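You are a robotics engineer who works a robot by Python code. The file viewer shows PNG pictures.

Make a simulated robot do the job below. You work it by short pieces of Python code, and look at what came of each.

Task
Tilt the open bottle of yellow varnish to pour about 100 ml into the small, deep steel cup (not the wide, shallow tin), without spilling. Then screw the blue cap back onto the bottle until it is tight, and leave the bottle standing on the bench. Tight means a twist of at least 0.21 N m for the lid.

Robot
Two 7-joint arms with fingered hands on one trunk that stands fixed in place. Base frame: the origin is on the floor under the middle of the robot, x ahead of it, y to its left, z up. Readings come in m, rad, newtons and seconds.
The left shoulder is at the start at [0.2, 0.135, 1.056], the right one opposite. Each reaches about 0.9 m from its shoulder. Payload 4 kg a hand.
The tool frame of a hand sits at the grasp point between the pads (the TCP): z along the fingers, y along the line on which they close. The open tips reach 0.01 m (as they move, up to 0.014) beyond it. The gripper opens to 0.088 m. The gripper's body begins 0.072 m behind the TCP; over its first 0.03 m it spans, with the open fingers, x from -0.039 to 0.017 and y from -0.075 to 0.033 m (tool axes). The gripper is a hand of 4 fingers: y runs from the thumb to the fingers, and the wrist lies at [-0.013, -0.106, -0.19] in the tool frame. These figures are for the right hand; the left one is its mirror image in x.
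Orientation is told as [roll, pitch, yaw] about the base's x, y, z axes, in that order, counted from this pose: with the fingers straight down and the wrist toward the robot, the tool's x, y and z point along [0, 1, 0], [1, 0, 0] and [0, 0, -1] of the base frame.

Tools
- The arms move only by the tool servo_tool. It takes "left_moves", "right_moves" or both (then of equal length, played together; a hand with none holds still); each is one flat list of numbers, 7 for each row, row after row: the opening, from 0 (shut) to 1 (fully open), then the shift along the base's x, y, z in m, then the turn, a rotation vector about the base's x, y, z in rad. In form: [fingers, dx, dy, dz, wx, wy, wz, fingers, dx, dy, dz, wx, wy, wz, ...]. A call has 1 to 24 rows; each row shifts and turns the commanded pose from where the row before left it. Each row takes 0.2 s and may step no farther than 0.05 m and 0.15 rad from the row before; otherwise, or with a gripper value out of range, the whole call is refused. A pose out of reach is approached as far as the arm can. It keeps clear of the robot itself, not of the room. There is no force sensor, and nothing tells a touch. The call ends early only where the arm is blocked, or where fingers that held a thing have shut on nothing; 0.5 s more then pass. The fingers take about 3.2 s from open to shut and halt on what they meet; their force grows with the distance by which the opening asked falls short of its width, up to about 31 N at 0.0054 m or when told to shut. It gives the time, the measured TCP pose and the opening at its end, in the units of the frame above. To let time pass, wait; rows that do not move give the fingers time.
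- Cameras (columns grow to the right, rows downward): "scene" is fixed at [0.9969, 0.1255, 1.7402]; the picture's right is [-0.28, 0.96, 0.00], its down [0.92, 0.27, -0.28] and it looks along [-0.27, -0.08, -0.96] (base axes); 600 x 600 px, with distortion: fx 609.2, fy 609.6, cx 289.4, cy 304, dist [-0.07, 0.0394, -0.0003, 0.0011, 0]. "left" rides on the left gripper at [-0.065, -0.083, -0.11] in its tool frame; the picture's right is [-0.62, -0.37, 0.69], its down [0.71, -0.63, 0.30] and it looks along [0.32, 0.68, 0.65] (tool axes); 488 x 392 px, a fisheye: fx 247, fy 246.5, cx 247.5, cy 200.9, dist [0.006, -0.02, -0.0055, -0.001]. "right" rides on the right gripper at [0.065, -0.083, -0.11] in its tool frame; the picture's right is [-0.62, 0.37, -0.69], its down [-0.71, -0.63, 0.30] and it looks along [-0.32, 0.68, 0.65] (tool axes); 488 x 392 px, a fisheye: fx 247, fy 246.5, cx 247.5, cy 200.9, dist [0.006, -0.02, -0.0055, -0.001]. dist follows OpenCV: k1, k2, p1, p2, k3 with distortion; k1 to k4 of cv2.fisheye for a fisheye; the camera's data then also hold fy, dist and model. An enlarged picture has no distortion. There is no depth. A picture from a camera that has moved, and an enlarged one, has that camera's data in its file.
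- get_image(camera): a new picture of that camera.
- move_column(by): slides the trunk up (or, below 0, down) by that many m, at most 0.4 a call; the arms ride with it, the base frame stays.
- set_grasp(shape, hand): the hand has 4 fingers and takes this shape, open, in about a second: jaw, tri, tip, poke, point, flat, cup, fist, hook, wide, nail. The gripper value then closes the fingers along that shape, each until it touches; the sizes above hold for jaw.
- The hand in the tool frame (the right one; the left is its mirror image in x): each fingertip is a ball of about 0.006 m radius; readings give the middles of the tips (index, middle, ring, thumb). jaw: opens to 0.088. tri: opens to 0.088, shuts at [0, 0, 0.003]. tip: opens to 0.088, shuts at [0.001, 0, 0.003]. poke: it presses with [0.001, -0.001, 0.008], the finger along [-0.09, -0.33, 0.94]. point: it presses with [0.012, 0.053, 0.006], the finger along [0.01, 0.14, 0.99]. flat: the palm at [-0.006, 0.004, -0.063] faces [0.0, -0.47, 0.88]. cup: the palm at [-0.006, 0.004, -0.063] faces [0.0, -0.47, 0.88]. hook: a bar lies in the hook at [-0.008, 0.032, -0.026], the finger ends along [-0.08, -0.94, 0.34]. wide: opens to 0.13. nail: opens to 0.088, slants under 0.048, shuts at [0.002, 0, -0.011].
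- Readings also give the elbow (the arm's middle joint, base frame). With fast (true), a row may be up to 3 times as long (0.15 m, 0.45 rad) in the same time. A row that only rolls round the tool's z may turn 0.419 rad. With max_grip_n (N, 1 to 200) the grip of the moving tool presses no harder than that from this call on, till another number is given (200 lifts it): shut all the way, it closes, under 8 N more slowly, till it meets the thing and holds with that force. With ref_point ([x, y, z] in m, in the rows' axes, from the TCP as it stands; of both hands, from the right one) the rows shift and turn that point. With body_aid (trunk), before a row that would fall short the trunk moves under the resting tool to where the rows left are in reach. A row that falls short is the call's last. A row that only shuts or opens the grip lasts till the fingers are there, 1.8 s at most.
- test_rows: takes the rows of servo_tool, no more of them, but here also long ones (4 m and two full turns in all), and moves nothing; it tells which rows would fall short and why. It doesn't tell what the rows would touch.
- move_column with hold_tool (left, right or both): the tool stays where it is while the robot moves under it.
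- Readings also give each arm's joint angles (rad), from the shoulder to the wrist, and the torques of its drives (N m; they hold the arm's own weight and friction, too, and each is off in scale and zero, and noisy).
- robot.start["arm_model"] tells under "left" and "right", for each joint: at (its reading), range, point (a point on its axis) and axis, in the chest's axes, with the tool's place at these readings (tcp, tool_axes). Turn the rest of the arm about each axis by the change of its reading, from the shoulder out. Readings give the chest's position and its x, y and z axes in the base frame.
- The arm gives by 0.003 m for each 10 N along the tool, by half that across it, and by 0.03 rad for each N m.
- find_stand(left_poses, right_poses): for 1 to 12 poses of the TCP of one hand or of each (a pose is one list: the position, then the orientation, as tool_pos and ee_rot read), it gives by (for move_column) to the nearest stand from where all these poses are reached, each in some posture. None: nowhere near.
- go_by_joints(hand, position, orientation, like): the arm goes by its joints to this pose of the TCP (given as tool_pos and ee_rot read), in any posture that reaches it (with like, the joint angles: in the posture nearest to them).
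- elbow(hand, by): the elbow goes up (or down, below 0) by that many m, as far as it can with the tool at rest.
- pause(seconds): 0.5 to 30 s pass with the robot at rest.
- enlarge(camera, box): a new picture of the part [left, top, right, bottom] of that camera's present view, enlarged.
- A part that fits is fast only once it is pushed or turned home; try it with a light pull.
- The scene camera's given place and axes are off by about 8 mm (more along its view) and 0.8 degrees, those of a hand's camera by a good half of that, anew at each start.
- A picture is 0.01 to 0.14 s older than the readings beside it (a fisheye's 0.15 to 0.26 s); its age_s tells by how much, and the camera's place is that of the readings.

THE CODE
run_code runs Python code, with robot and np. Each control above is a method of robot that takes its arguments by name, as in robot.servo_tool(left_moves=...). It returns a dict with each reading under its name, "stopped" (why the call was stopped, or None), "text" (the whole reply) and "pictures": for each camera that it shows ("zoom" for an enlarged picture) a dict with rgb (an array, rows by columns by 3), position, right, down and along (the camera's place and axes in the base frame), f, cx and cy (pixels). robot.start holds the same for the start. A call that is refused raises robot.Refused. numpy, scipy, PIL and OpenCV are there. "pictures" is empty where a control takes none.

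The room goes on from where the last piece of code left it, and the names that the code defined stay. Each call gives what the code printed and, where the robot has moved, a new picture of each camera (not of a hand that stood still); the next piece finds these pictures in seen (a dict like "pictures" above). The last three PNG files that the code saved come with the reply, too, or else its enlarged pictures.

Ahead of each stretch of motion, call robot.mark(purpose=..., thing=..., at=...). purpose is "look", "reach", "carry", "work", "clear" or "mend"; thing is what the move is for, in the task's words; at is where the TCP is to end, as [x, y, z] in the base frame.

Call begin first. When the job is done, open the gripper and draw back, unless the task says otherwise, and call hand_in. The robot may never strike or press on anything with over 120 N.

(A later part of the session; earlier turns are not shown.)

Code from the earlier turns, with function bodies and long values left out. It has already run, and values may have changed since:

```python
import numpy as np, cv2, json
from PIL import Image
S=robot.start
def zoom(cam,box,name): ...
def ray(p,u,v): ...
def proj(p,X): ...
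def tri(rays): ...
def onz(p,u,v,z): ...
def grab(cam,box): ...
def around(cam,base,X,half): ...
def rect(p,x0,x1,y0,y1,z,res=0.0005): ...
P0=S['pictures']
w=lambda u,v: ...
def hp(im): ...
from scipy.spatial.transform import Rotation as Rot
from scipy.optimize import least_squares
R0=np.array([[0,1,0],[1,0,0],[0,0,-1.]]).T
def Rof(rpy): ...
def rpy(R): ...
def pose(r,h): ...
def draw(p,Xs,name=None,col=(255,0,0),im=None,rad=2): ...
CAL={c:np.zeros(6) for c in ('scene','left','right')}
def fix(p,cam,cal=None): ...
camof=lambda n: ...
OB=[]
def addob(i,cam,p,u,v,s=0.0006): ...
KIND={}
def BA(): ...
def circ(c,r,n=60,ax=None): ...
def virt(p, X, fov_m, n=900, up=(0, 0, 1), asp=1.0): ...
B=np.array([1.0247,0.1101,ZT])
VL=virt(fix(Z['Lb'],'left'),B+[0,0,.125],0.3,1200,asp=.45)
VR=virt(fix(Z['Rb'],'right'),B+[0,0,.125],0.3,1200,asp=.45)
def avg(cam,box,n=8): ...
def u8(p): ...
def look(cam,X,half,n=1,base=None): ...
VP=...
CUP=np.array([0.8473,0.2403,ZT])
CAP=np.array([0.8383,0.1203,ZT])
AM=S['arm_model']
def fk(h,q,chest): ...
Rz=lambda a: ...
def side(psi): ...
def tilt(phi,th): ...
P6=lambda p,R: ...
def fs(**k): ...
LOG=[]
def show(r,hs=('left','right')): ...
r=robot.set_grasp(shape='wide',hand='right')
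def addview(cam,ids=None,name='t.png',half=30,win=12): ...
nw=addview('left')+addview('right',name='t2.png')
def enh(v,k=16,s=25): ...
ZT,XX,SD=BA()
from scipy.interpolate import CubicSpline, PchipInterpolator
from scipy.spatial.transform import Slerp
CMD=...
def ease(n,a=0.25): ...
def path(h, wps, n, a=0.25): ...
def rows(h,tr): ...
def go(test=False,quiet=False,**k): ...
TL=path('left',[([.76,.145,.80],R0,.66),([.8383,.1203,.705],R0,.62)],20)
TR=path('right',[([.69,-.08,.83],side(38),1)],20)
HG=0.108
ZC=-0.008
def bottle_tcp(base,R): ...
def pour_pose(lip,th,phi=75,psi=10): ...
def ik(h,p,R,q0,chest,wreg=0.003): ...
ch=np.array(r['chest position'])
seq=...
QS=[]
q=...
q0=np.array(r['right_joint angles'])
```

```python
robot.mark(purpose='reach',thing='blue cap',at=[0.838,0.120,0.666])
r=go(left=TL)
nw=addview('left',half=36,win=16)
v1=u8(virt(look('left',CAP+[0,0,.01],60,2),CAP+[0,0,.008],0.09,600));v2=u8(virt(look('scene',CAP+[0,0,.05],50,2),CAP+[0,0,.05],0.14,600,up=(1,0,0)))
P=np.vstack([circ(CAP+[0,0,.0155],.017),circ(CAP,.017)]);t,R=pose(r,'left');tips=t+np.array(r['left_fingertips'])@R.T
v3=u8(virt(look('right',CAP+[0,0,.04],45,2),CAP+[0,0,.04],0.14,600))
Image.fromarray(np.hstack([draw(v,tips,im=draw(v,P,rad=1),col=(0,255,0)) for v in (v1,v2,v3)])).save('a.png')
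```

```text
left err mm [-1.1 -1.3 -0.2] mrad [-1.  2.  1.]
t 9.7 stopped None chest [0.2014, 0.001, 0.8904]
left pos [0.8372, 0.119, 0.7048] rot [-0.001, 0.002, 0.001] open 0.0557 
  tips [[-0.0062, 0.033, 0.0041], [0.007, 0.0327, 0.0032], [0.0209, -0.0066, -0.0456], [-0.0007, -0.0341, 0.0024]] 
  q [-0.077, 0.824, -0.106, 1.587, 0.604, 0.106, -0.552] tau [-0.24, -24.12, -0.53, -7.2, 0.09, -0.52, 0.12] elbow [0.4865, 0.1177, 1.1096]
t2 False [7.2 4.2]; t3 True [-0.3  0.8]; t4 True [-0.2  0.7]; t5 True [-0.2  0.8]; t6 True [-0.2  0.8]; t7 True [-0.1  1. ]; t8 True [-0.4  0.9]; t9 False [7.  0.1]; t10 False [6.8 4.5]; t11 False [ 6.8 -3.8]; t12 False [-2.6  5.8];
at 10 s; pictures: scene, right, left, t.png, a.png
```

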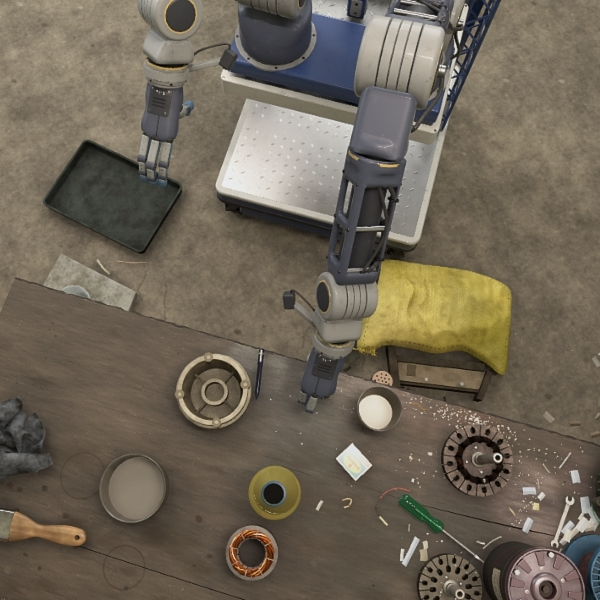

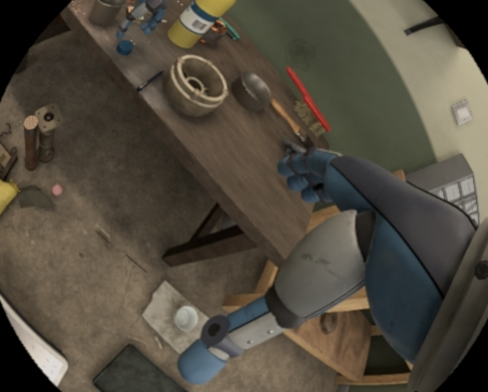

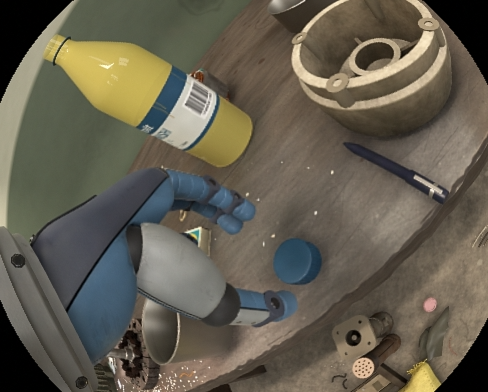

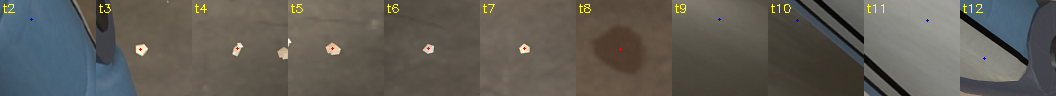

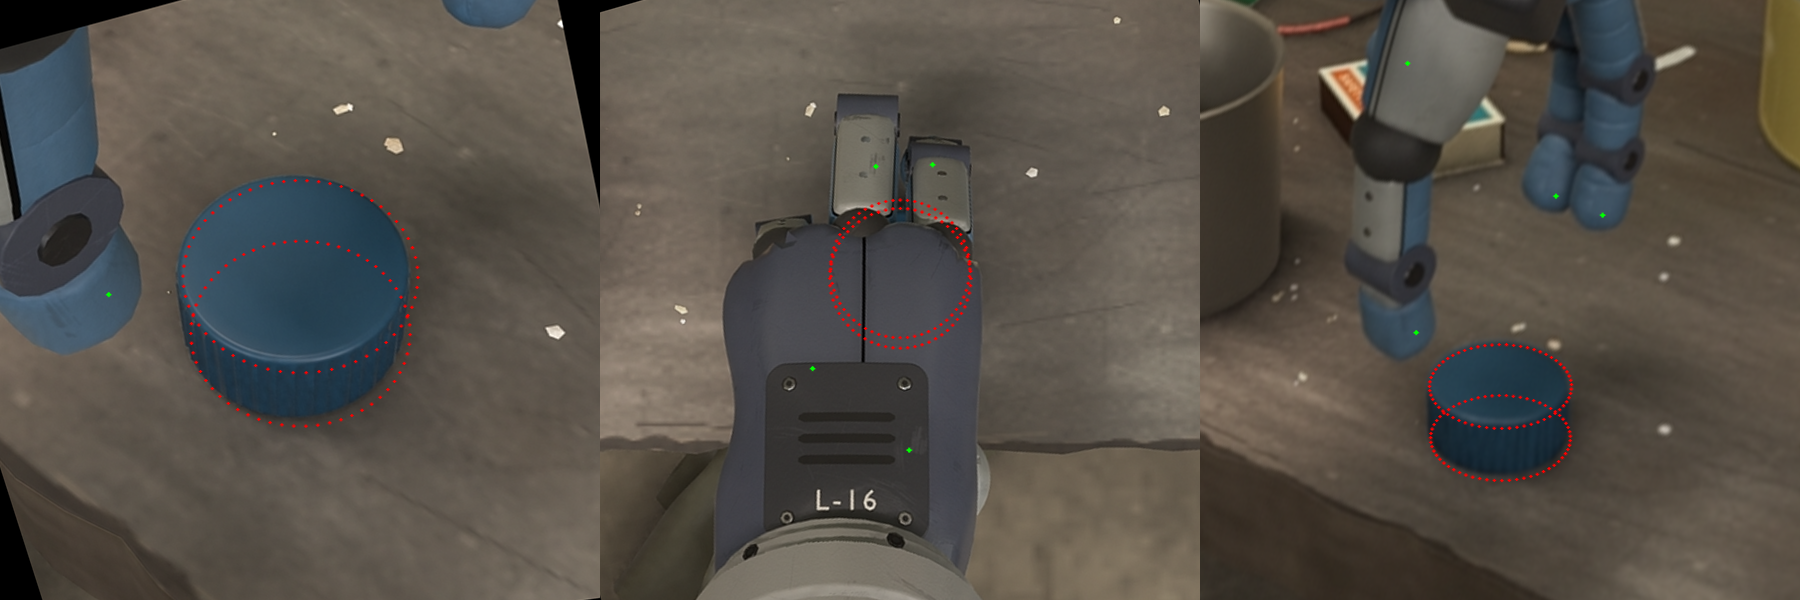

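```python
CT={'left':np.array([-.065,-.083,-.11]),'right':np.array([.065,-.083,-.11])}
for p,rr in ((P0['left'],S),(seen['left'],r)):
    t,R=pose(rr,'left');print(t,p['position']-R@CT['left'])
print([o[2] for o in OB if o[1]=='left'][-1]-R@CT['left'],CMD['left'][0])
def fitcirc(views,X0,r0,free=(0,1,2),fitr=True):
    # views: (pic, [(u,v)...], dz): points on level circles about one axis
    def f(x):
        X=np.array(X0,float);X[list(free)]+=x[:len(free)];rr=r0+(x[-1] if fitr else 0)
        return [np.linalg.norm((onz(p,u,v,X[2]+dz)-X)[:2])-rr for p,l,dz in views for u,v in l]
    s=least_squares(f,np.zeros(len(free)+1),x_scale=.001);X=np.array(X0,float);X[list(free)]+=s.x[:len(free)];return X,r0+s.x[-1]*fitr,np.abs(s.fun).max()
top=[(295,176),(178,272),(408,270),(295,362),(210,205),(380,207),(220,342),(370,340)]
print(fitcirc([(v1,top,0),(v3,[(300,342),(228,383),(371,385),(300,423)],0),(VP[0],[(300,134),(133,300),(467,300),(300,468)],0)],CAP+[0,0,.016],.0166))
print(fitcirc([(v1,top,0)],[.838,.12,ZT+.0162],.0166,free=(0,1)))
```

```text
[0.4909 0.3167 1.046 ] [0.492  0.3162 1.0466]
[0.8372 0.119  0.7048] [0.8368 0.1201 0.7055]
[0.4907 0.3169 0.8821] [0.8383 0.1203 0.705 ]
(array([0.8382, 0.1208, 0.6673]), np.float64(0.0166557063812811), np.float64(0.0008786946055132985))
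(array([0.838 , 0.1213, 0.6673]), np.float64(0.016582193275252018), np.float64(0.00017195317717416322))
at 10 s; pictures: none, as the robot has not moved
```

```python
CAP=np.array([.8381,.1211,ZT]);CMD['left'][0]=np.array([.8372,.1198,.7052])
r=go(left=path('left',[([.8381,.1211,.6637],R0,.55)],5),quiet=True)
r=go(left=[(CMD['left'][0],R0,0)],max_grip_n=18)
t,R=pose(r,'left');tips=t+np.array(r['left_fingertips'])@R.T
P=np.vstack([circ(CAP+[0,0,.016],.0166),circ(CAP,.0166)])
v1=u8(virt(look('left',CAP+[0,0,.01],75,2),CAP+[0,0,.008],0.075,600));v3=u8(virt(look('right',CAP+[0,0,.01],30,2),CAP+[0,0,.01],0.075,600))
Image.fromarray(np.hstack([draw(v,tips,im=draw(v,P,rad=1),col=(0,255,0)) for v in (v1,v3)])).save('a.png')
```

```text
left err mm [ 0.6 -0.3  0.3] mrad [-1.  2.  1.]
left err mm [ 0.7 -0.3  0.4] mrad [-1.  2.  1.]
t 12.8 stopped None chest [0.2014, 0.001, 0.8904]
left pos [0.8388, 0.1208, 0.6641] rot [-0.001, 0.002, 0.001] open 0.0262 
  tips [[-0.007, 0.018, 0.0033], [0.007, 0.0188, 0.0028], [0.0212, -0.0065, -0.0498], [0.0001, -0.0208, 0.0021]] 
  q [-0.017, 0.902, -0.021, 1.578, 0.588, 0.019, -0.576] tau [-0.09, -24.4, -0.28, -7.35, 0.04, -0.41, 0.1] elbow [0.5033, 0.1316, 1.0857]
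at 13 s; pictures: scene, left, a.png
```

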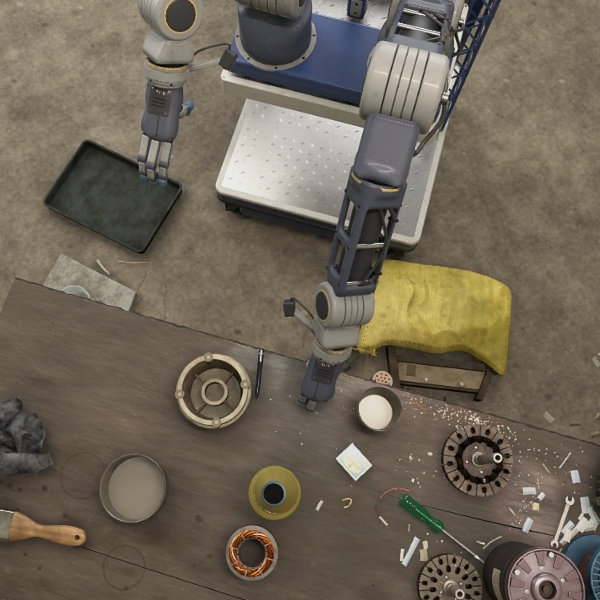

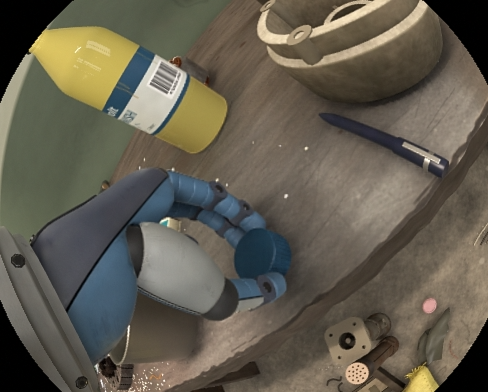

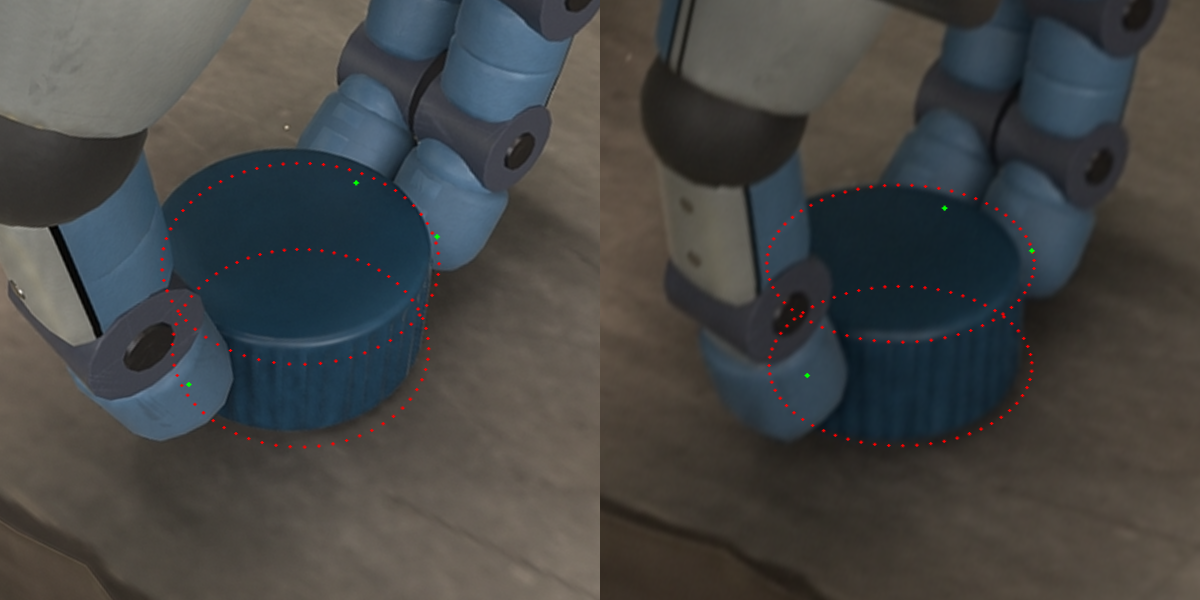

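```python
robot.mark(purpose='carry',thing='blue cap',at=[0.73,0.37,0.86])
r=go(left=path('left',[([.832,.123,.72],R0,0),([.775,.20,.815],R0,0),([.73,.37,.86],R0,0)],16))
t,R=pose(r,'left')
def capmodel(c,A=np.eye(3)): return np.vstack([circ(c,.0166,ax=A),circ(np.array(c)-A[:,2]*.015,.0166,ax=A)])
v1=u8(virt(look('left',t,75,2),t+[0,0,-.004],0.075,600))
draw(v1,capmodel(t+[0,0,.004]),'a.png',rad=1)
q0=np.array(r['right_joint angles']);ch=np.array(r['chest position'])
e=ease(22);F=[fk('right',q0+(QS[0]-q0)*s,ch) for s in np.r_[0,e]]
dp=CMD['right'][0]-F[0][0]
TR=[(f[0]+dp*(1-s),f[1],1) for f,s in zip(F[1:],e)]
go(test=True,right=TR);
```

```text
left err mm [-1.   0.5  0.8] mrad [-3.  2.  1.]
t 16.4 stopped None chest [0.2013, 0.0012, 0.89]
left pos [0.729, 0.3705, 0.8608] rot [-0.003, 0.002, 0.001] open 0.0255 
  tips [[-0.0082, 0.0175, 0.0043], [0.007, 0.0188, 0.0028], [0.0205, -0.0042, -0.0552], [-0.0011, -0.0211, 0.002]] 
  q [0.532, 0.485, 0.002, 1.655, 0.656, 0.522, -1.028] tau [-0.1, -19.08, -0.15, -8.92, 0.21, -0.28, 0.09] elbow [0.3744, 0.2379, 1.1918]
right max step 0.02648701392228738 0.13802939499961697
every row is in reach
right fingertips at the last pose, as now bent (base frame): [[0.863, -0.022, 0.815], [0.864, -0.022, 0.801], [0.862, -0.024, 0.787], [0.775, 0.088, 0.811]]
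at 16 s; pictures: scene, left, a.png
```

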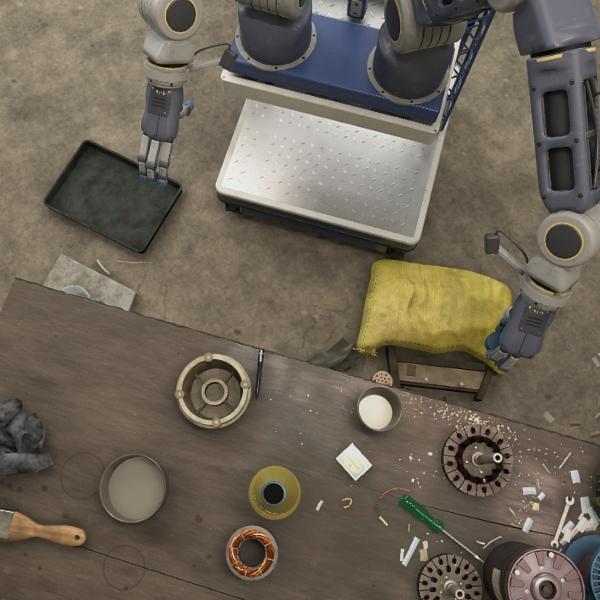

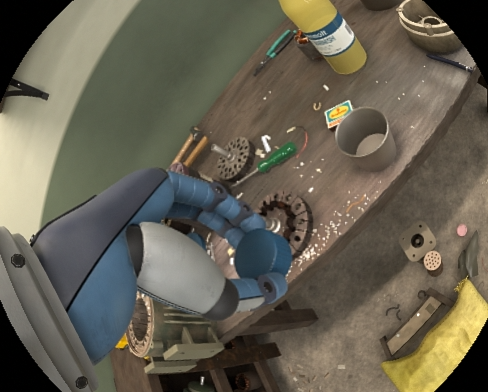

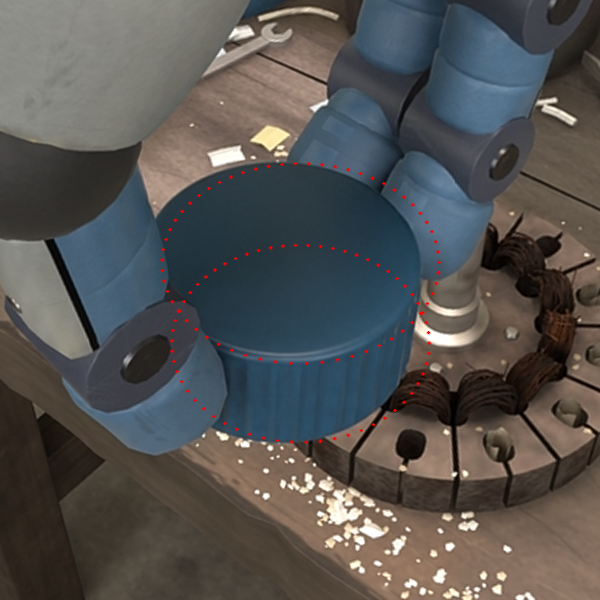

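```python
CAPREF=look('left',t,75,3);TREF=(t,R)
EMPTY_L=look('left',CUP+[0,0,.03],42,4);EMPTY_S=look('scene',CUP+[0,0,.03],50,4)
x=go(test=True,right=TR+[seq[2],seq[8]])
if 'every row is in reach' in x['text']:
    robot.mark(purpose='reach',thing='bottle of yellow varnish',at=[float(a) for a in seq[2][0]])
    r=go(right=TR)
    nw2=addview('right',half=36,win=16)
    def bottlemodel(base,A=np.eye(3)): return np.vstack([circ(np.array(base)+A[:,2]*h,rr,ax=A) for h,rr in ((.003,.0375),(.056,.0383),(.12,.0383),(.2365,.0168),(.2535,.014))])
    draw(fix(robot.get_image(camera='right')['pictures']['right'],'right'),bottlemodel(B),'a.png',rad=.6)
```

```text
right max step 0.22018139659047875 1.7946732085899995
every row is in reach
right fingertips at the last pose, as now bent (base frame): [[0.839, 0.113, 0.842], [0.836, 0.1, 0.844], [0.83, 0.087, 0.848], [0.773, 0.103, 0.717]]
right err mm [-1.2  1.5  1.3] mrad [-4.5  2.5  0.5]
t 21.9 stopped None chest [0.2023, -0.0005, 0.8905]
right pos [0.8291, 0.0416, 0.8109] rot [1.566, -0.002, -0.907] open 0.1298 
  tips [[0.0046, 0.0699, -0.0119], [-0.009, 0.0708, -0.0099], [-0.0235, 0.0711, -0.0142], [-0.0002, -0.0705, -0.0131]] 
  q [0.14, 0.998, 0.604, 1.944, 0.18, -1.379, 1.025] tau [-0.46, -16.53, 4.75, -3.26, -0.49, -0.55, -0.12] elbow [0.517, -0.16, 1.06]
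t2 True [-3.1 -0.2]; t3 False [ 5.9 -3.3]; t4 True [-4.1 -0.8]; t5 True [-4.1 -0.9]; t6 True [-3.9 -0.9]; t7 True [-3.9 -0.8]; t8 True [-4.5  0.3];
at 22 s; pictures: scene, right, t.png, a.png
```

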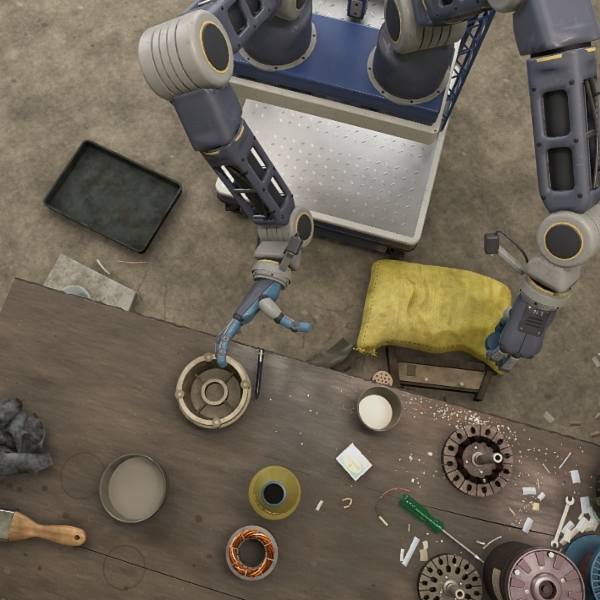

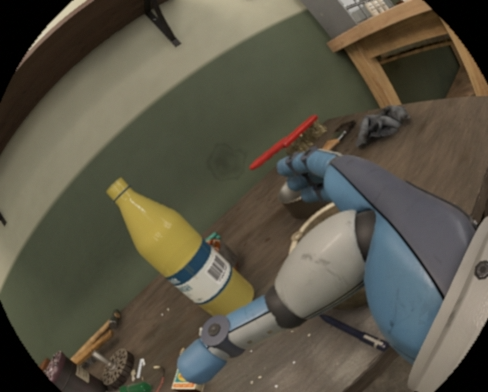

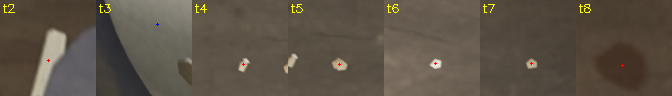

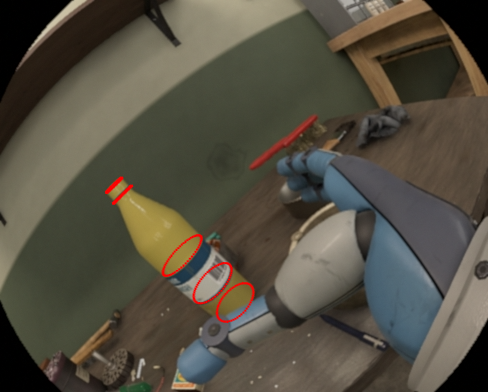

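```python
for o in nw+[o for o in nw2 if o[0]!='t2']+addview('left'): addob(*o,s=0.001)
vm=look('right',B+[0,0,.245],22,2);vv=u8(virt(vm,B+[0,0,.245],.06,600));draw(vv,bottlemodel(B),'a.png',rad=1)
def BA():
    ids=list(KIND);X0=[XX[i] if i in XX else (KIND[i][1] if KIND[i][0]=='known' else tri([(o,A@d/np.linalg.norm(A@d)) for j,c,o,A,d,s in OB if j==i])[0]) for i in ids]
    cams=['scene','left','right'];views=sorted({(c,)+tuple(o.round(4)) for i,c,o,A,d,s in OB if c!='scene'});nv=len(views)
    vi=np.array([views.index((c,)+tuple(o.round(4))) if c!='scene' else nv for i,c,o,A,d,s in OB]);ci=np.array([cams.index(b[1]) for b in OB]);pi=np.array([ids.index(b[0]) for b in OB])
    O=np.array([b[2] for b in OB]);Ai=np.linalg.inv([b[3] for b in OB]);D=np.array([b[4]/np.linalg.norm(b[4]) for b in OB]);sg=np.array([b[5] for b in OB])
    pri=np.array([k*np.array([.005,.005,.008,.009,.009,.009]) for k in (1,.55,.55)])
    def res(x):
        cal=x[:18].reshape(3,6);zt=x[18];V=x[19:19+6*nv].reshape(nv,6);X=x[19+6*nv:].reshape(-1,3);c=cal[ci]+np.vstack([V,np.zeros(6)])[vi]
        v=Rot.from_rotvec(-c[:,3:]).apply(np.einsum('nij,nj->ni',Ai,X[pi]-O)-c[:,:3]);v/=np.linalg.norm(v,axis=1)[:,None]
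        r=[(cal/pri).ravel(),(V/np.array([.0007]*3+[.001]*3)).ravel(),((v-D)/sg[:,None]).ravel()]
        for i,Xi in zip(ids,X):
            K=KIND[i]
            if K[0]=='table': r.append([(Xi[2]-zt-K[1])/K[2]])
            elif K[0]=='z': r.append([(Xi[2]-K[1])/K[2]])
            elif K[0]=='known': r.append((Xi-K[1])/K[2])
        return np.concatenate(r)
    s=least_squares(res,np.r_[np.zeros(18),0.65,np.zeros(6*nv),np.ravel(X0)],x_scale=0.01);sd=np.sqrt(np.diag(np.linalg.inv(s.jac.T@s.jac)))
    for k,c in enumerate(cams): CAL[c]=s.x[6*k:6*k+6]; print(c,CAL[c],sd[6*k:6*k+6])
    print('cost',2*s.cost,len(s.fun)-len(s.x),'zt',s.x[18],sd[18]);print(s.x[19:19+6*nv].reshape(nv,6))
    return s.x[18],dict(zip(ids,s.x[19+6*nv:].reshape(-1,3))),dict(zip(ids,sd[19+6*nv:].reshape(-1,3)))
CALOLD={k:v.copy() for k,v in CAL.items()}
ZT,XX,SD=BA()
for k in ('cap','cup','mouth'): print(k,XX[k],SD[k])
B=np.r_[XX['mouth'][:2],ZT]
vm=look('right',B+[0,0,.13],95,2);vv=u8(virt(vm,B+[0,0,.13],.32,1000,asp=.5));draw(vv,bottlemodel(B),'b.png',rad=1);
```

```text
t2 True [0.4 0.8]; t3 True [0.4 0.5]; t4 True [0.  0.6]; t5 True [0.  0.6]; t6 True [0.1 0.4]; t7 True [0.1 0.3]; t8 True [ 0.4 -0.2]; t9 True [0.5 1. ]; t10 True [0.4 1. ]; t11 True [0.5 1.1]; t12 True [0.1 0.6]; 
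scene [-0.0042  0.0012 -0.0012 -0.0057  0.0044 -0.0024] [0.0021 0.0022 0.0019 0.002  0.002  0.0018]
left [ 0.002  -0.0021  0.0029  0.0062 -0.0077  0.0008] [0.001  0.0013 0.0013 0.0015 0.0016 0.0016]
right [-0.0017  0.0016  0.0056  0.0079 -0.0056 -0.0057] [0.0009 0.001  0.0015 0.0015 0.0014 0.0019]
cost 34.98189482805231 277 zt 0.6501089047222705 0.0010971405394291172
[[ 0.     -0.0002  0.0001 -0.      0.     -0.0001]
 [-0.      0.0003 -0.0001  0.0003 -0.0003  0.0002]
 [ 0.0004 -0.      0.0002 -0.0001  0.0002 -0.0001]
 [-0.0003 -0.0002 -0.0001  0.     -0.0002 -0.    ]
 [-0.0001 -0.0002 -0.      0.0004 -0.0001 -0.0002]
 [ 0.      0.0002 -0.0003 -0.0001 -0.0004 -0.0002]
 [-0.      0.      0.0004  0.      0.0003  0.0001]]
cap [0.8361 0.1207 0.6662] [0.0017 0.0012 0.0018]
cup [0.8449 0.2405 0.7124] [0.0018 0.0012 0.0017]
mouth [1.0233 0.1106 0.9032] [0.0019 0.0011 0.0013]
at 22 s; pictures: t.png, a.png, b.png
```

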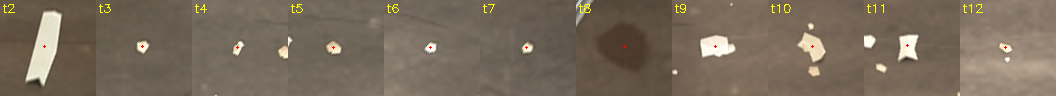

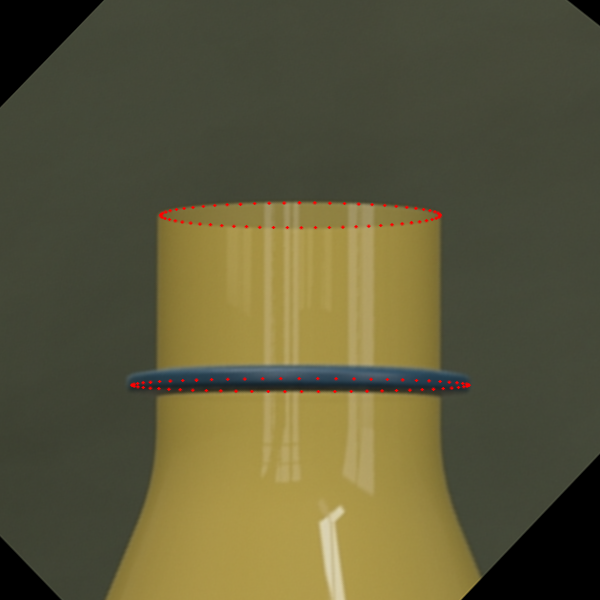

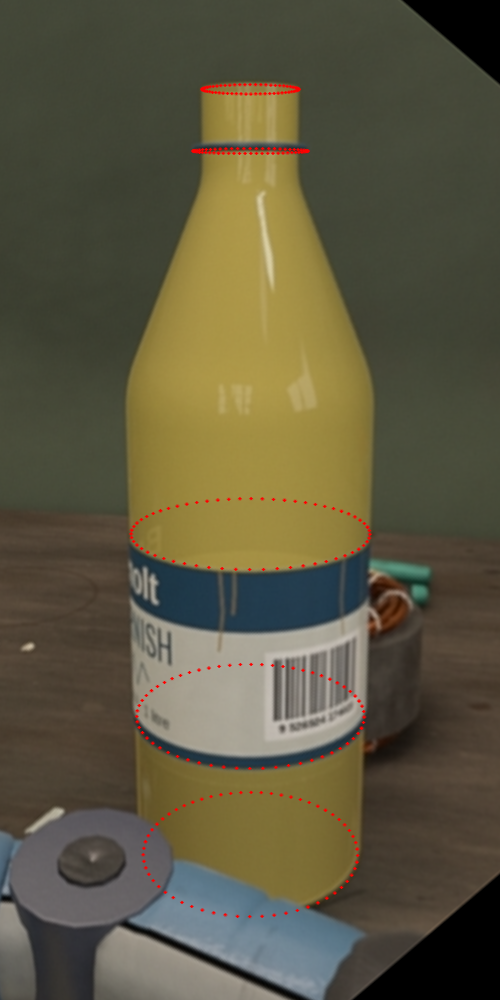

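```python
HG=0.103
B=np.array([1.0235,.1106,ZT]);CUP=np.array([.846,.2405,ZT])
CMD['right'][0]=np.array([.8295,.041,.8105])
G=bottle_tcp(B,side(38));print(G)
robot.mark(purpose='reach',thing='bottle of yellow varnish',at=[float(a) for a in G])
r=go(right=path('right',[([.93,.090,.778],side(38),1),(G,side(38),1)],13,a=.35))
t,R=pose(r,'right');tips=t+np.array(r['right_fingertips'])@R.T
v=u8(virt(look('scene',B+[-.02,0,.1],90,1),B+[-.02,0,.1],.24,700,up=(1,0,0)));draw(v,np.vstack([tips,t]),'a.png',im=draw(v,bottlemodel(B),rad=.7),col=(0,255,0));
```

```text
[1.0298 0.1155 0.7531]
right err mm [-0.7  0.1  0.3] mrad [3.  5.9 1.6]
t 24.7 stopped None chest [0.2024, -0.0004, 0.8905]
right pos [1.0291, 0.1156, 0.7534] rot [1.568, 0.006, -0.906] open 0.1298 
  tips [[0.0046, 0.0699, -0.0119], [-0.009, 0.0708, -0.0099], [-0.0235, 0.0711, -0.0142], [-0.0002, -0.0705, -0.0131]] 
  q [-0.171, 1.525, 0.557, 0.674, 0.234, -0.726, 0.836] tau [-0.02, -22.08, 3.3, -5.38, -0.44, -0.66, -0.14] elbow [0.5542, -0.0545, 0.8759]
at 25 s; pictures: scene, right, a.png
```

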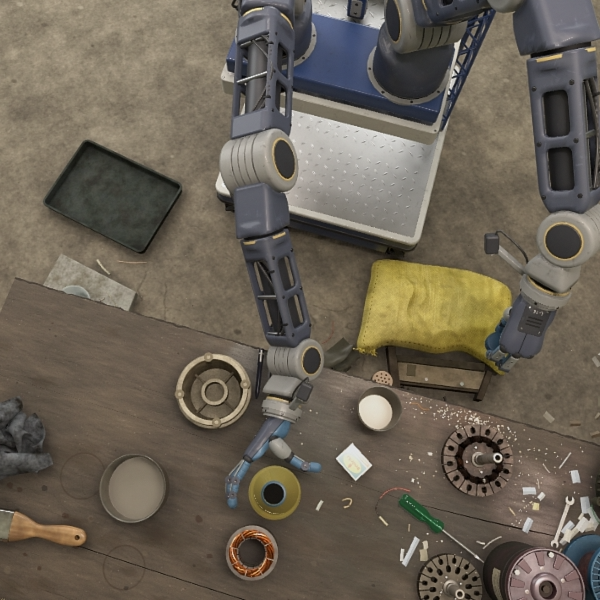

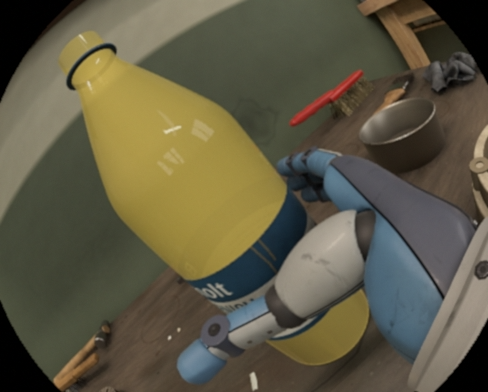

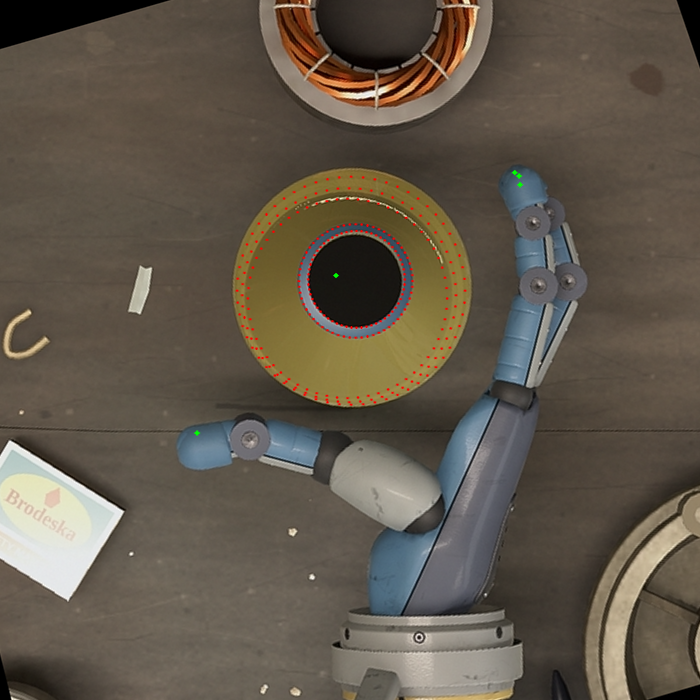

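```python
BREF=fix(robot.get_image(camera='right')['pictures']['right'],'right');draw(BREF,bottlemodel(B),'b.png',rad=.6)
TAU0=r['right_joint torques']
r=go(right=[(G,side(38),0)]*2,max_grip_n=25)
t,R=pose(r,'right');tips=t+np.array(r['right_fingertips'])@R.T
v=u8(virt(look('scene',B+[-.02,0,.1],90,1),B+[-.02,0,.1],.24,700,up=(1,0,0)));draw(v,np.vstack([tips,t]),'a.png',im=draw(v,bottlemodel(B),rad=.7),col=(0,255,0));
```

```text
right err mm [-0.9 -0.3  0.2] mrad [-1.7  2.2 -0.4]
t 28.4 stopped None chest [0.2024, -0.0004, 0.8905]
right pos [1.0289, 0.1152, 0.7533] rot [1.568, 0.0, -0.908] open 0.0718 
  tips [[0.0053, 0.0312, 0.0046], [-0.0099, 0.0309, 0.004], [-0.0229, 0.0323, 0.0002], [0.0025, -0.052, 0.0001]] 
  q [-0.169, 1.525, 0.555, 0.675, 0.232, -0.73, 0.834] tau [-0.57, -22.33, 3.12, -5.07, -0.4, -0.4, 0.04] elbow [0.5566, -0.0541, 0.8776]
at 28 s; pictures: scene, right, b.png, a.png
```

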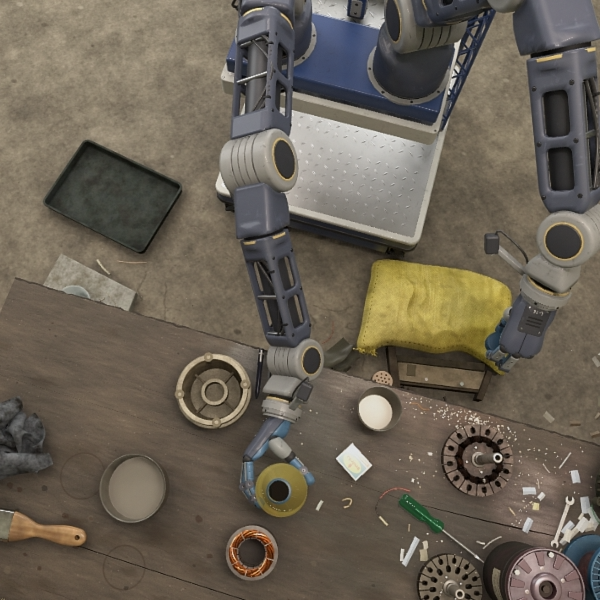

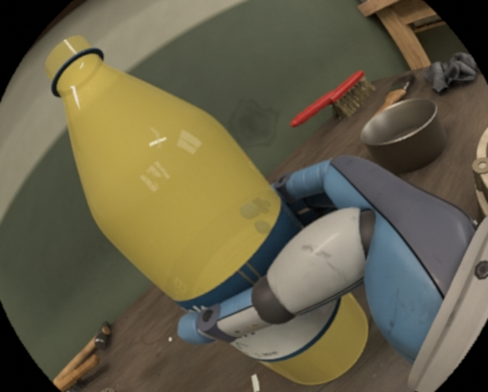

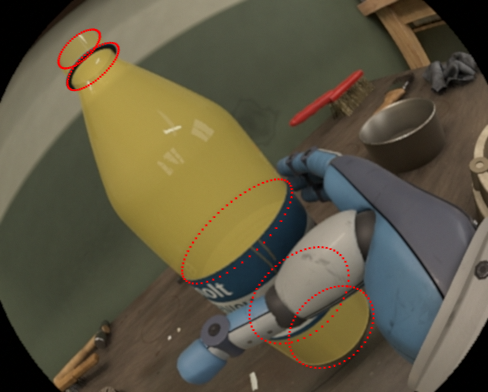

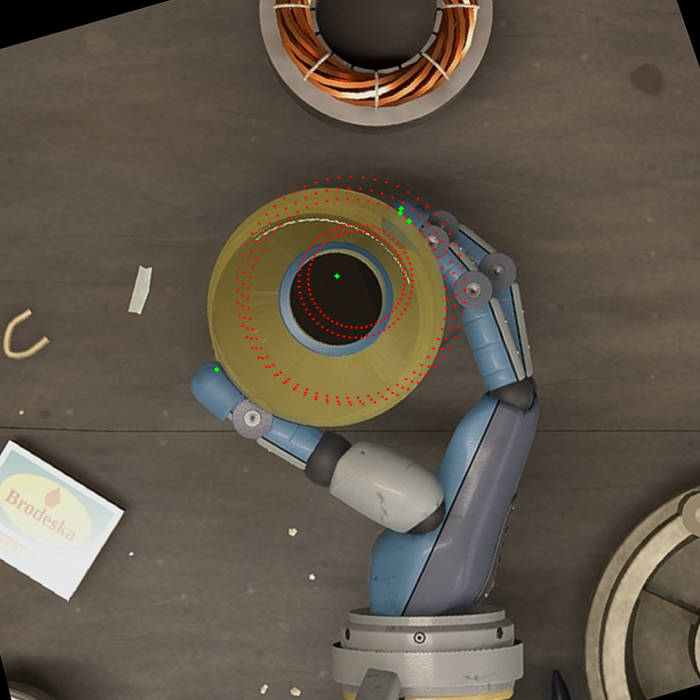

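```python
from scipy.ndimage import map_coordinates, gaussian_filter1d
def yel(rgb): rgb=rgb.astype(np.float32);return (rgb[...,0]+rgb[...,1])/2-rgb[...,2]
hs=np.arange(.13,.2531,.002);pr_=[]
for v_,b_ in ((vv,np.r_[XX['mouth'][:2],ZT]),(VL,np.array([1.0247,.1101,.6508])),(VR,np.array([1.0247,.1101,.6508]))):
    Y=yel(v_['rgb']);m=Y>0.5*(np.percentile(Y[Y>50],30)+18);wd=m.sum(1)/2;o=[]
    for h in hs:
        lo,hi=.005,.05
        for _ in range(14):
            rr=(lo+hi)/2;uv=proj(v_,circ(b_+[0,0,h],rr,90));c=proj(v_,b_+[0,0,h])[0,0]
            k=np.abs(uv[:,0]-c)>0.85*np.abs(uv[:,0]-c).max()
            if np.all(np.abs(uv[k,0]-c)<=np.interp(uv[k,1],np.arange(len(wd)),wd)): lo=rr
            else: hi=rr
        o.append(lo)
    pr_.append(o)
print(np.c_[hs,np.array(pr_).T][::2].T.round(4))
```

```text
[[0.13   0.134  0.138  0.142  0.146  0.15   0.154  0.158  0.162  0.166  0.17   0.174  0.178  0.182  0.186  0.19   0.194  0.198  0.202  0.206  0.21   0.214
  0.218  0.222  0.226  0.23   0.234  0.238  0.242  0.246  0.25  ]
 [0.0382 0.0382 0.0383 0.0383 0.0382 0.0382 0.0382 0.0382 0.0382 0.0379 0.037  0.0358 0.0342 0.0327 0.031  0.0294 0.0278 0.0261 0.0244 0.0229 0.0212 0.0196
  0.0179 0.0163 0.0149 0.0142 0.0138 0.005  0.0139 0.014  0.0139]
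 [0.0385 0.0385 0.0384 0.0384 0.0384 0.0383 0.0384 0.0383 0.0382 0.0377 0.0371 0.0358 0.0343 0.0326 0.031  0.0294 0.0277 0.0261 0.0244 0.0228 0.0212 0.0196
  0.0179 0.0163 0.0127 0.005  0.0054 0.0132 0.0137 0.0139 0.0139]
 [0.0387 0.0395 0.0386 0.0383 0.0383 0.0383 0.0381 0.0381 0.038  0.0378 0.037  0.0357 0.0342 0.0325 0.0309 0.0294 0.0277 0.0261 0.0244 0.0228 0.0211 0.0195
  0.0179 0.0163 0.0122 0.005  0.0053 0.0129 0.0136 0.0139 0.0138]]
at 28 s; pictures: none, as the robot has not moved
```

```python
PH=np.array([0,.004,.160,.166,.170,.174,.222,.226,.230,.234,.2535]);PR=np.array([.036,.0382,.0382,.0378,.037,.0358,.0163,.0149,.0142,.014,.014])
rad=lambda h:np.interp(h,PH,PR)
def frame(a):
    a=a/np.linalg.norm(a);v=np.cross([0,0,1.],a);s=np.linalg.norm(v)
    return np.eye(3) if s<1e-9 else Rot.from_rotvec(v/s*np.arctan2(s,a[2])).as_matrix()
HS=np.r_[np.arange(.01,.05,.005),np.arange(.125,.226,.004),np.arange(.242,.2521,.002)]
def silh(p,base,a):
    c=p['position']-base;ch_=c@a;e1=c-ch_*a;D=np.linalg.norm(e1);e1/=D;e2=np.cross(a,e1);P=[];N=[]
    for h in HS:
        rr=rad(h);sl=(rad(h+.001)-rad(h-.001))/.002;cs=(rr+sl*(ch_-h))/D
        if abs(cs)<.9:
            for s in (1,-1):
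                n=cs*e1+s*np.sqrt(1-cs*cs)*e2;P.append(base+a*h+rr*n);N.append((n-sl*a)/np.hypot(1,sl))
    el=(ch_-.2535)/D
    if abs(el)<1.6:
        for an in np.linspace(-1.1,1.1,9):
            n=(-1 if el>0 else 1)*np.cos(an)*e1+np.sin(an)*e2;X=base+a*.2535+.014*n;m=np.cross(np.cross(a,n),X-p['position']);m/=np.linalg.norm(m);P.append(X);N.append(m*np.sign(m@a))
    if D<.25*abs(ch_):
        for an in np.linspace(0,6.28,30):
            n=np.cos(an)*e1+np.sin(an)*e2
            if D*np.cos(an)<.0382: P.append(base+a*.162+.0382*n);N.append(n)
    return np.array(P),np.array(N)
def fitbottle(pics,base,a,name=None,wins=(.008,.004,.002,.0015),extra=[]):
    base=np.array(base,float);a=np.array(a,float)
    Ys=[cv2.GaussianBlur(yel(p['rgb']),(0,0),.7) for p in pics]
    for win in wins:
        E=[];ED=[]
        for p,Y in zip(pics,Ys):
            P,N=silh(p,base,a);s=np.linspace(-win,win,41);ed=[]
            for X,n in zip(P,N):
                uv=proj(p,X+s[:,None]*n)
                if uv.min()<1 or uv[:,0].max()>Y.shape[1]-2 or uv[:,1].max()>Y.shape[0]-2: continue
                y=map_coordinates(Y,[uv[:,1],uv[:,0]],order=1);g=-gaussian_filter1d(y,1.5,order=1,mode='nearest');k=g.argmax()
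                if y[:k+1].max()-y[k:].min()>25 and y[-1]<40 and 2<k<38:
                    ww=np.maximum(g-.5*g[k],0);d=(ww*s).sum()/ww.sum();E.append((X,n,d,1));ed.append(X+d*n)
            ED.append(ed)
        for p,u,v,h in extra:
            o,d=ray(p,u,v);X=base+a*h;F=frame(d)
            for n in F.T[:2]: E.append((X,n,(o-X)@n,3))
        A=frame(a);J=np.array([w_*np.r_[n,np.cross(A[:,0],X-base)@n,np.cross(A[:,1],X-base)@n] for X,n,d,w_ in E]);d=np.array([e[2]*e[3] for e in E])
        s=least_squares(lambda x:np.r_[J@x-d,.02*x[:3],.002*x[3:]],np.zeros(5),loss='cauchy',f_scale=win/6,x_scale=.001,gtol=None);x=s.x
        base=base+x[:3];a=Rot.from_rotvec(A[:,:2]@x[3:]).apply(a)
    print('n',[len(e) for e in ED],'med mm',np.median(np.abs(s.fun))*1000,'base',base,'axis',a,'tilt',np.degrees(np.arccos(a[2])).round(2),'mouth',base+a*.2535)
    if name:
        ims=[draw(u8(p),ed or [base],im=draw(u8(p),bottlemodel(base,frame(a)),rad=.6),col=(0,255,0),rad=1) for p,ed in zip(pics,ED)]
        Image.fromarray(np.hstack([cv2.resize(i,(int(i.shape[1]*600/i.shape[0]),600)) for i in ims])).save(name)
    return base,a
full=lambda c:fix(robot.get_image(camera=c)['pictures'][c],c)
pics=[look('scene',B+[0,0,.15],50,1),look('left',B+[0,0,.1],60,1),full('right')]
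b1,a1=fitbottle(pics,B+[-.007,.012,0],[0,-.02,1],'a.png')
print('in tool',R.T@(b1-t),R.T@a1)
def vol(th,wall=.001,bot=.003,head=0):
    h=np.arange(bot,.2535,.0002);rr=rad(h)-wall;th=np.radians(th);zl=.2535*np.cos(th)-(.014-wall)*np.sin(th)+head
    x=np.clip((zl-h*np.cos(th))/np.sin(th)/rr,-1,1);return (rr**2*(np.arccos(-x)+x*np.sqrt(1-x*x))).sum()*.0002*1e6
print('V0',np.pi*.0372**2*.047e6)
print([(th,round(vol(th))) for th in (80,84,86,88,89,90,91,92,93,94,95,96,97,98,100,105)])
```

```text
n [37, 59, 79] med mm 0.21566462001551562 base [1.0145 0.1231 0.6513] axis [ 0.0259 -0.0204  0.9997] tilt 1.5 mouth [1.021  0.1179 0.9047]
in tool [-0.102  -0.0151 -0.0063] [0.9997 0.032  0.0051]
V0 204.3306941539538
[(80, 607), (84, 460), (86, 382), (88, 304), (89, 266), (90, 229), (91, 193), (92, 159), (93, 127), (94, 97), (95, 71), (96, 49), (97, 35), (98, 24), (100, 11), (105, 0)]
at 28 s; pictures: a.png
```

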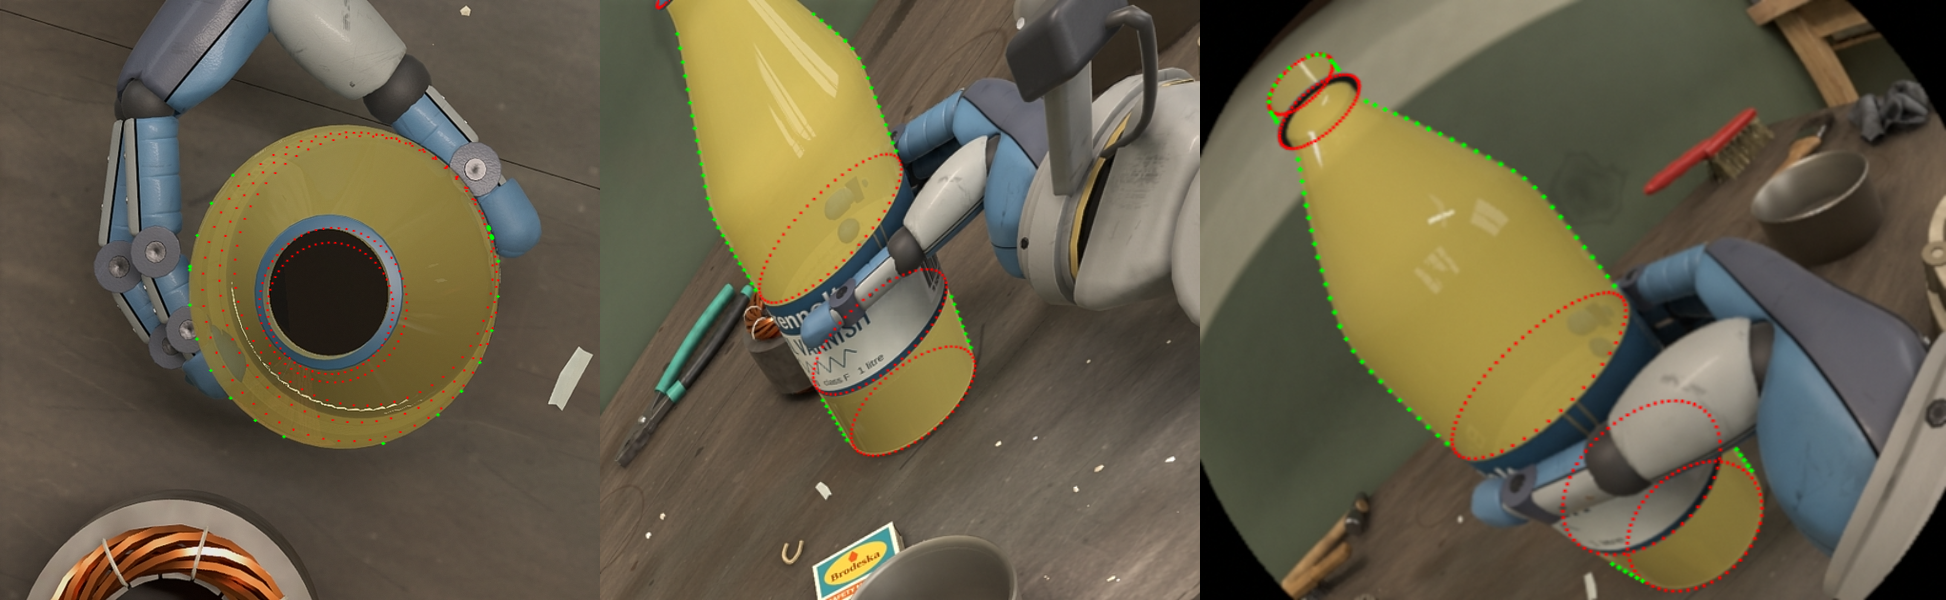

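```python
a1=a1/np.linalg.norm(a1)
BT=[CMD['right'][1].T@(b1-CMD['right'][0]),CMD['right'][1].T@a1]
PHI=72;PSI=8
def toolR(th,psi=None,phi=None):
    Rs=side(PSI if psi is None else psi);return tilt(PHI if phi is None else phi,th)@frame(Rs@BT[1]).T@Rs
def by_axis(X,h,th,psi=None):
    R=toolR(th,psi);return (np.array(X)-R@(BT[0]+BT[1]*h),R,0)
def by_lip(X,th): return by_axis(np.array(X)-tilt(PHI,th)@Rz(PHI)[:,0]*.0135,.2535,th)
U=Rz(PHI)[:,0];LIP=np.r_[(CUP-0.008*U)[:2],0.733]
T1=path('right',[by_axis([1.008,.121,.785],.103,0,37),by_axis([.90,.12,.802],.103,3,24),by_axis([.822,.117,.795],.103,22,10),by_lip(np.r_[LIP[:2],.852],55)],24)
x=go(test=True,right=T1)
if 'every row is in reach' in x['text']:
    robot.mark(purpose='carry',thing='bottle of yellow varnish',at=[float(a) for a in T1[-1][0]])
    r=go(right=T1)
    def bottle_now(name='a.png',update=True):
        t,R,_=CMD['right'];b=t+R@BT[0];a=R@BT[1];print('expected',b,a,b+a*.2535)
        pics=[look('scene',b+a*.14,105,1),look('left',b+a*.17,90,1),full('right')]
        b,a=fitbottle(pics,b,a,name);print('in tool',R.T@(b-t),R.T@a)
        if update: BT[:]=[R.T@(b-t),R.T@a]
        return b,a
    bottle_now();
```

```text
right max step 0.03159767114423543 0.0788302181419163
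every row is in reach
right fingertips at the last pose, as now bent (base frame): [[0.825, 0.085, 0.808], [0.821, 0.073, 0.799], [0.815, 0.062, 0.794], [0.798, 0.132, 0.745]]
right err mm [-0.9 -0.1  0.8] mrad [-1.8  2.9  1.7]
t 33.6 stopped None chest [0.2023, -0.0003, 0.89]
right pos [0.8113, 0.0998, 0.7837] rot [0.995, -0.855, -1.149] open 0.0716 
  tips [[0.0053, 0.0312, 0.0046], [-0.0083, 0.0309, 0.0035], [-0.023, 0.0317, 0.0006], [0.0025, -0.052, 0.0001]] 
  q [-0.349, 1.091, 0.396, 1.667, 0.773, -1.733, 0.049] tau [-0.61, -19.62, 2.94, -4.0, -0.76, -0.93, -0.08] elbow [0.5095, -0.0068, 1.0259]
expected [0.777  0.028  0.7177] [0.2531 0.7791 0.5736] [0.8411 0.2255 0.8631]
n [77, 71, 17] med mm 0.2299993360696549 base [0.7857 0.0285 0.7143] axis [0.1666 0.7628 0.6248] tilt 51.33 mouth [0.8279 0.2218 0.8727]
in tool [-0.1012 -0.0158  0.0019] [ 0.9942  0.0574 -0.0907]
at 34 s; pictures: scene, right, a.png
```

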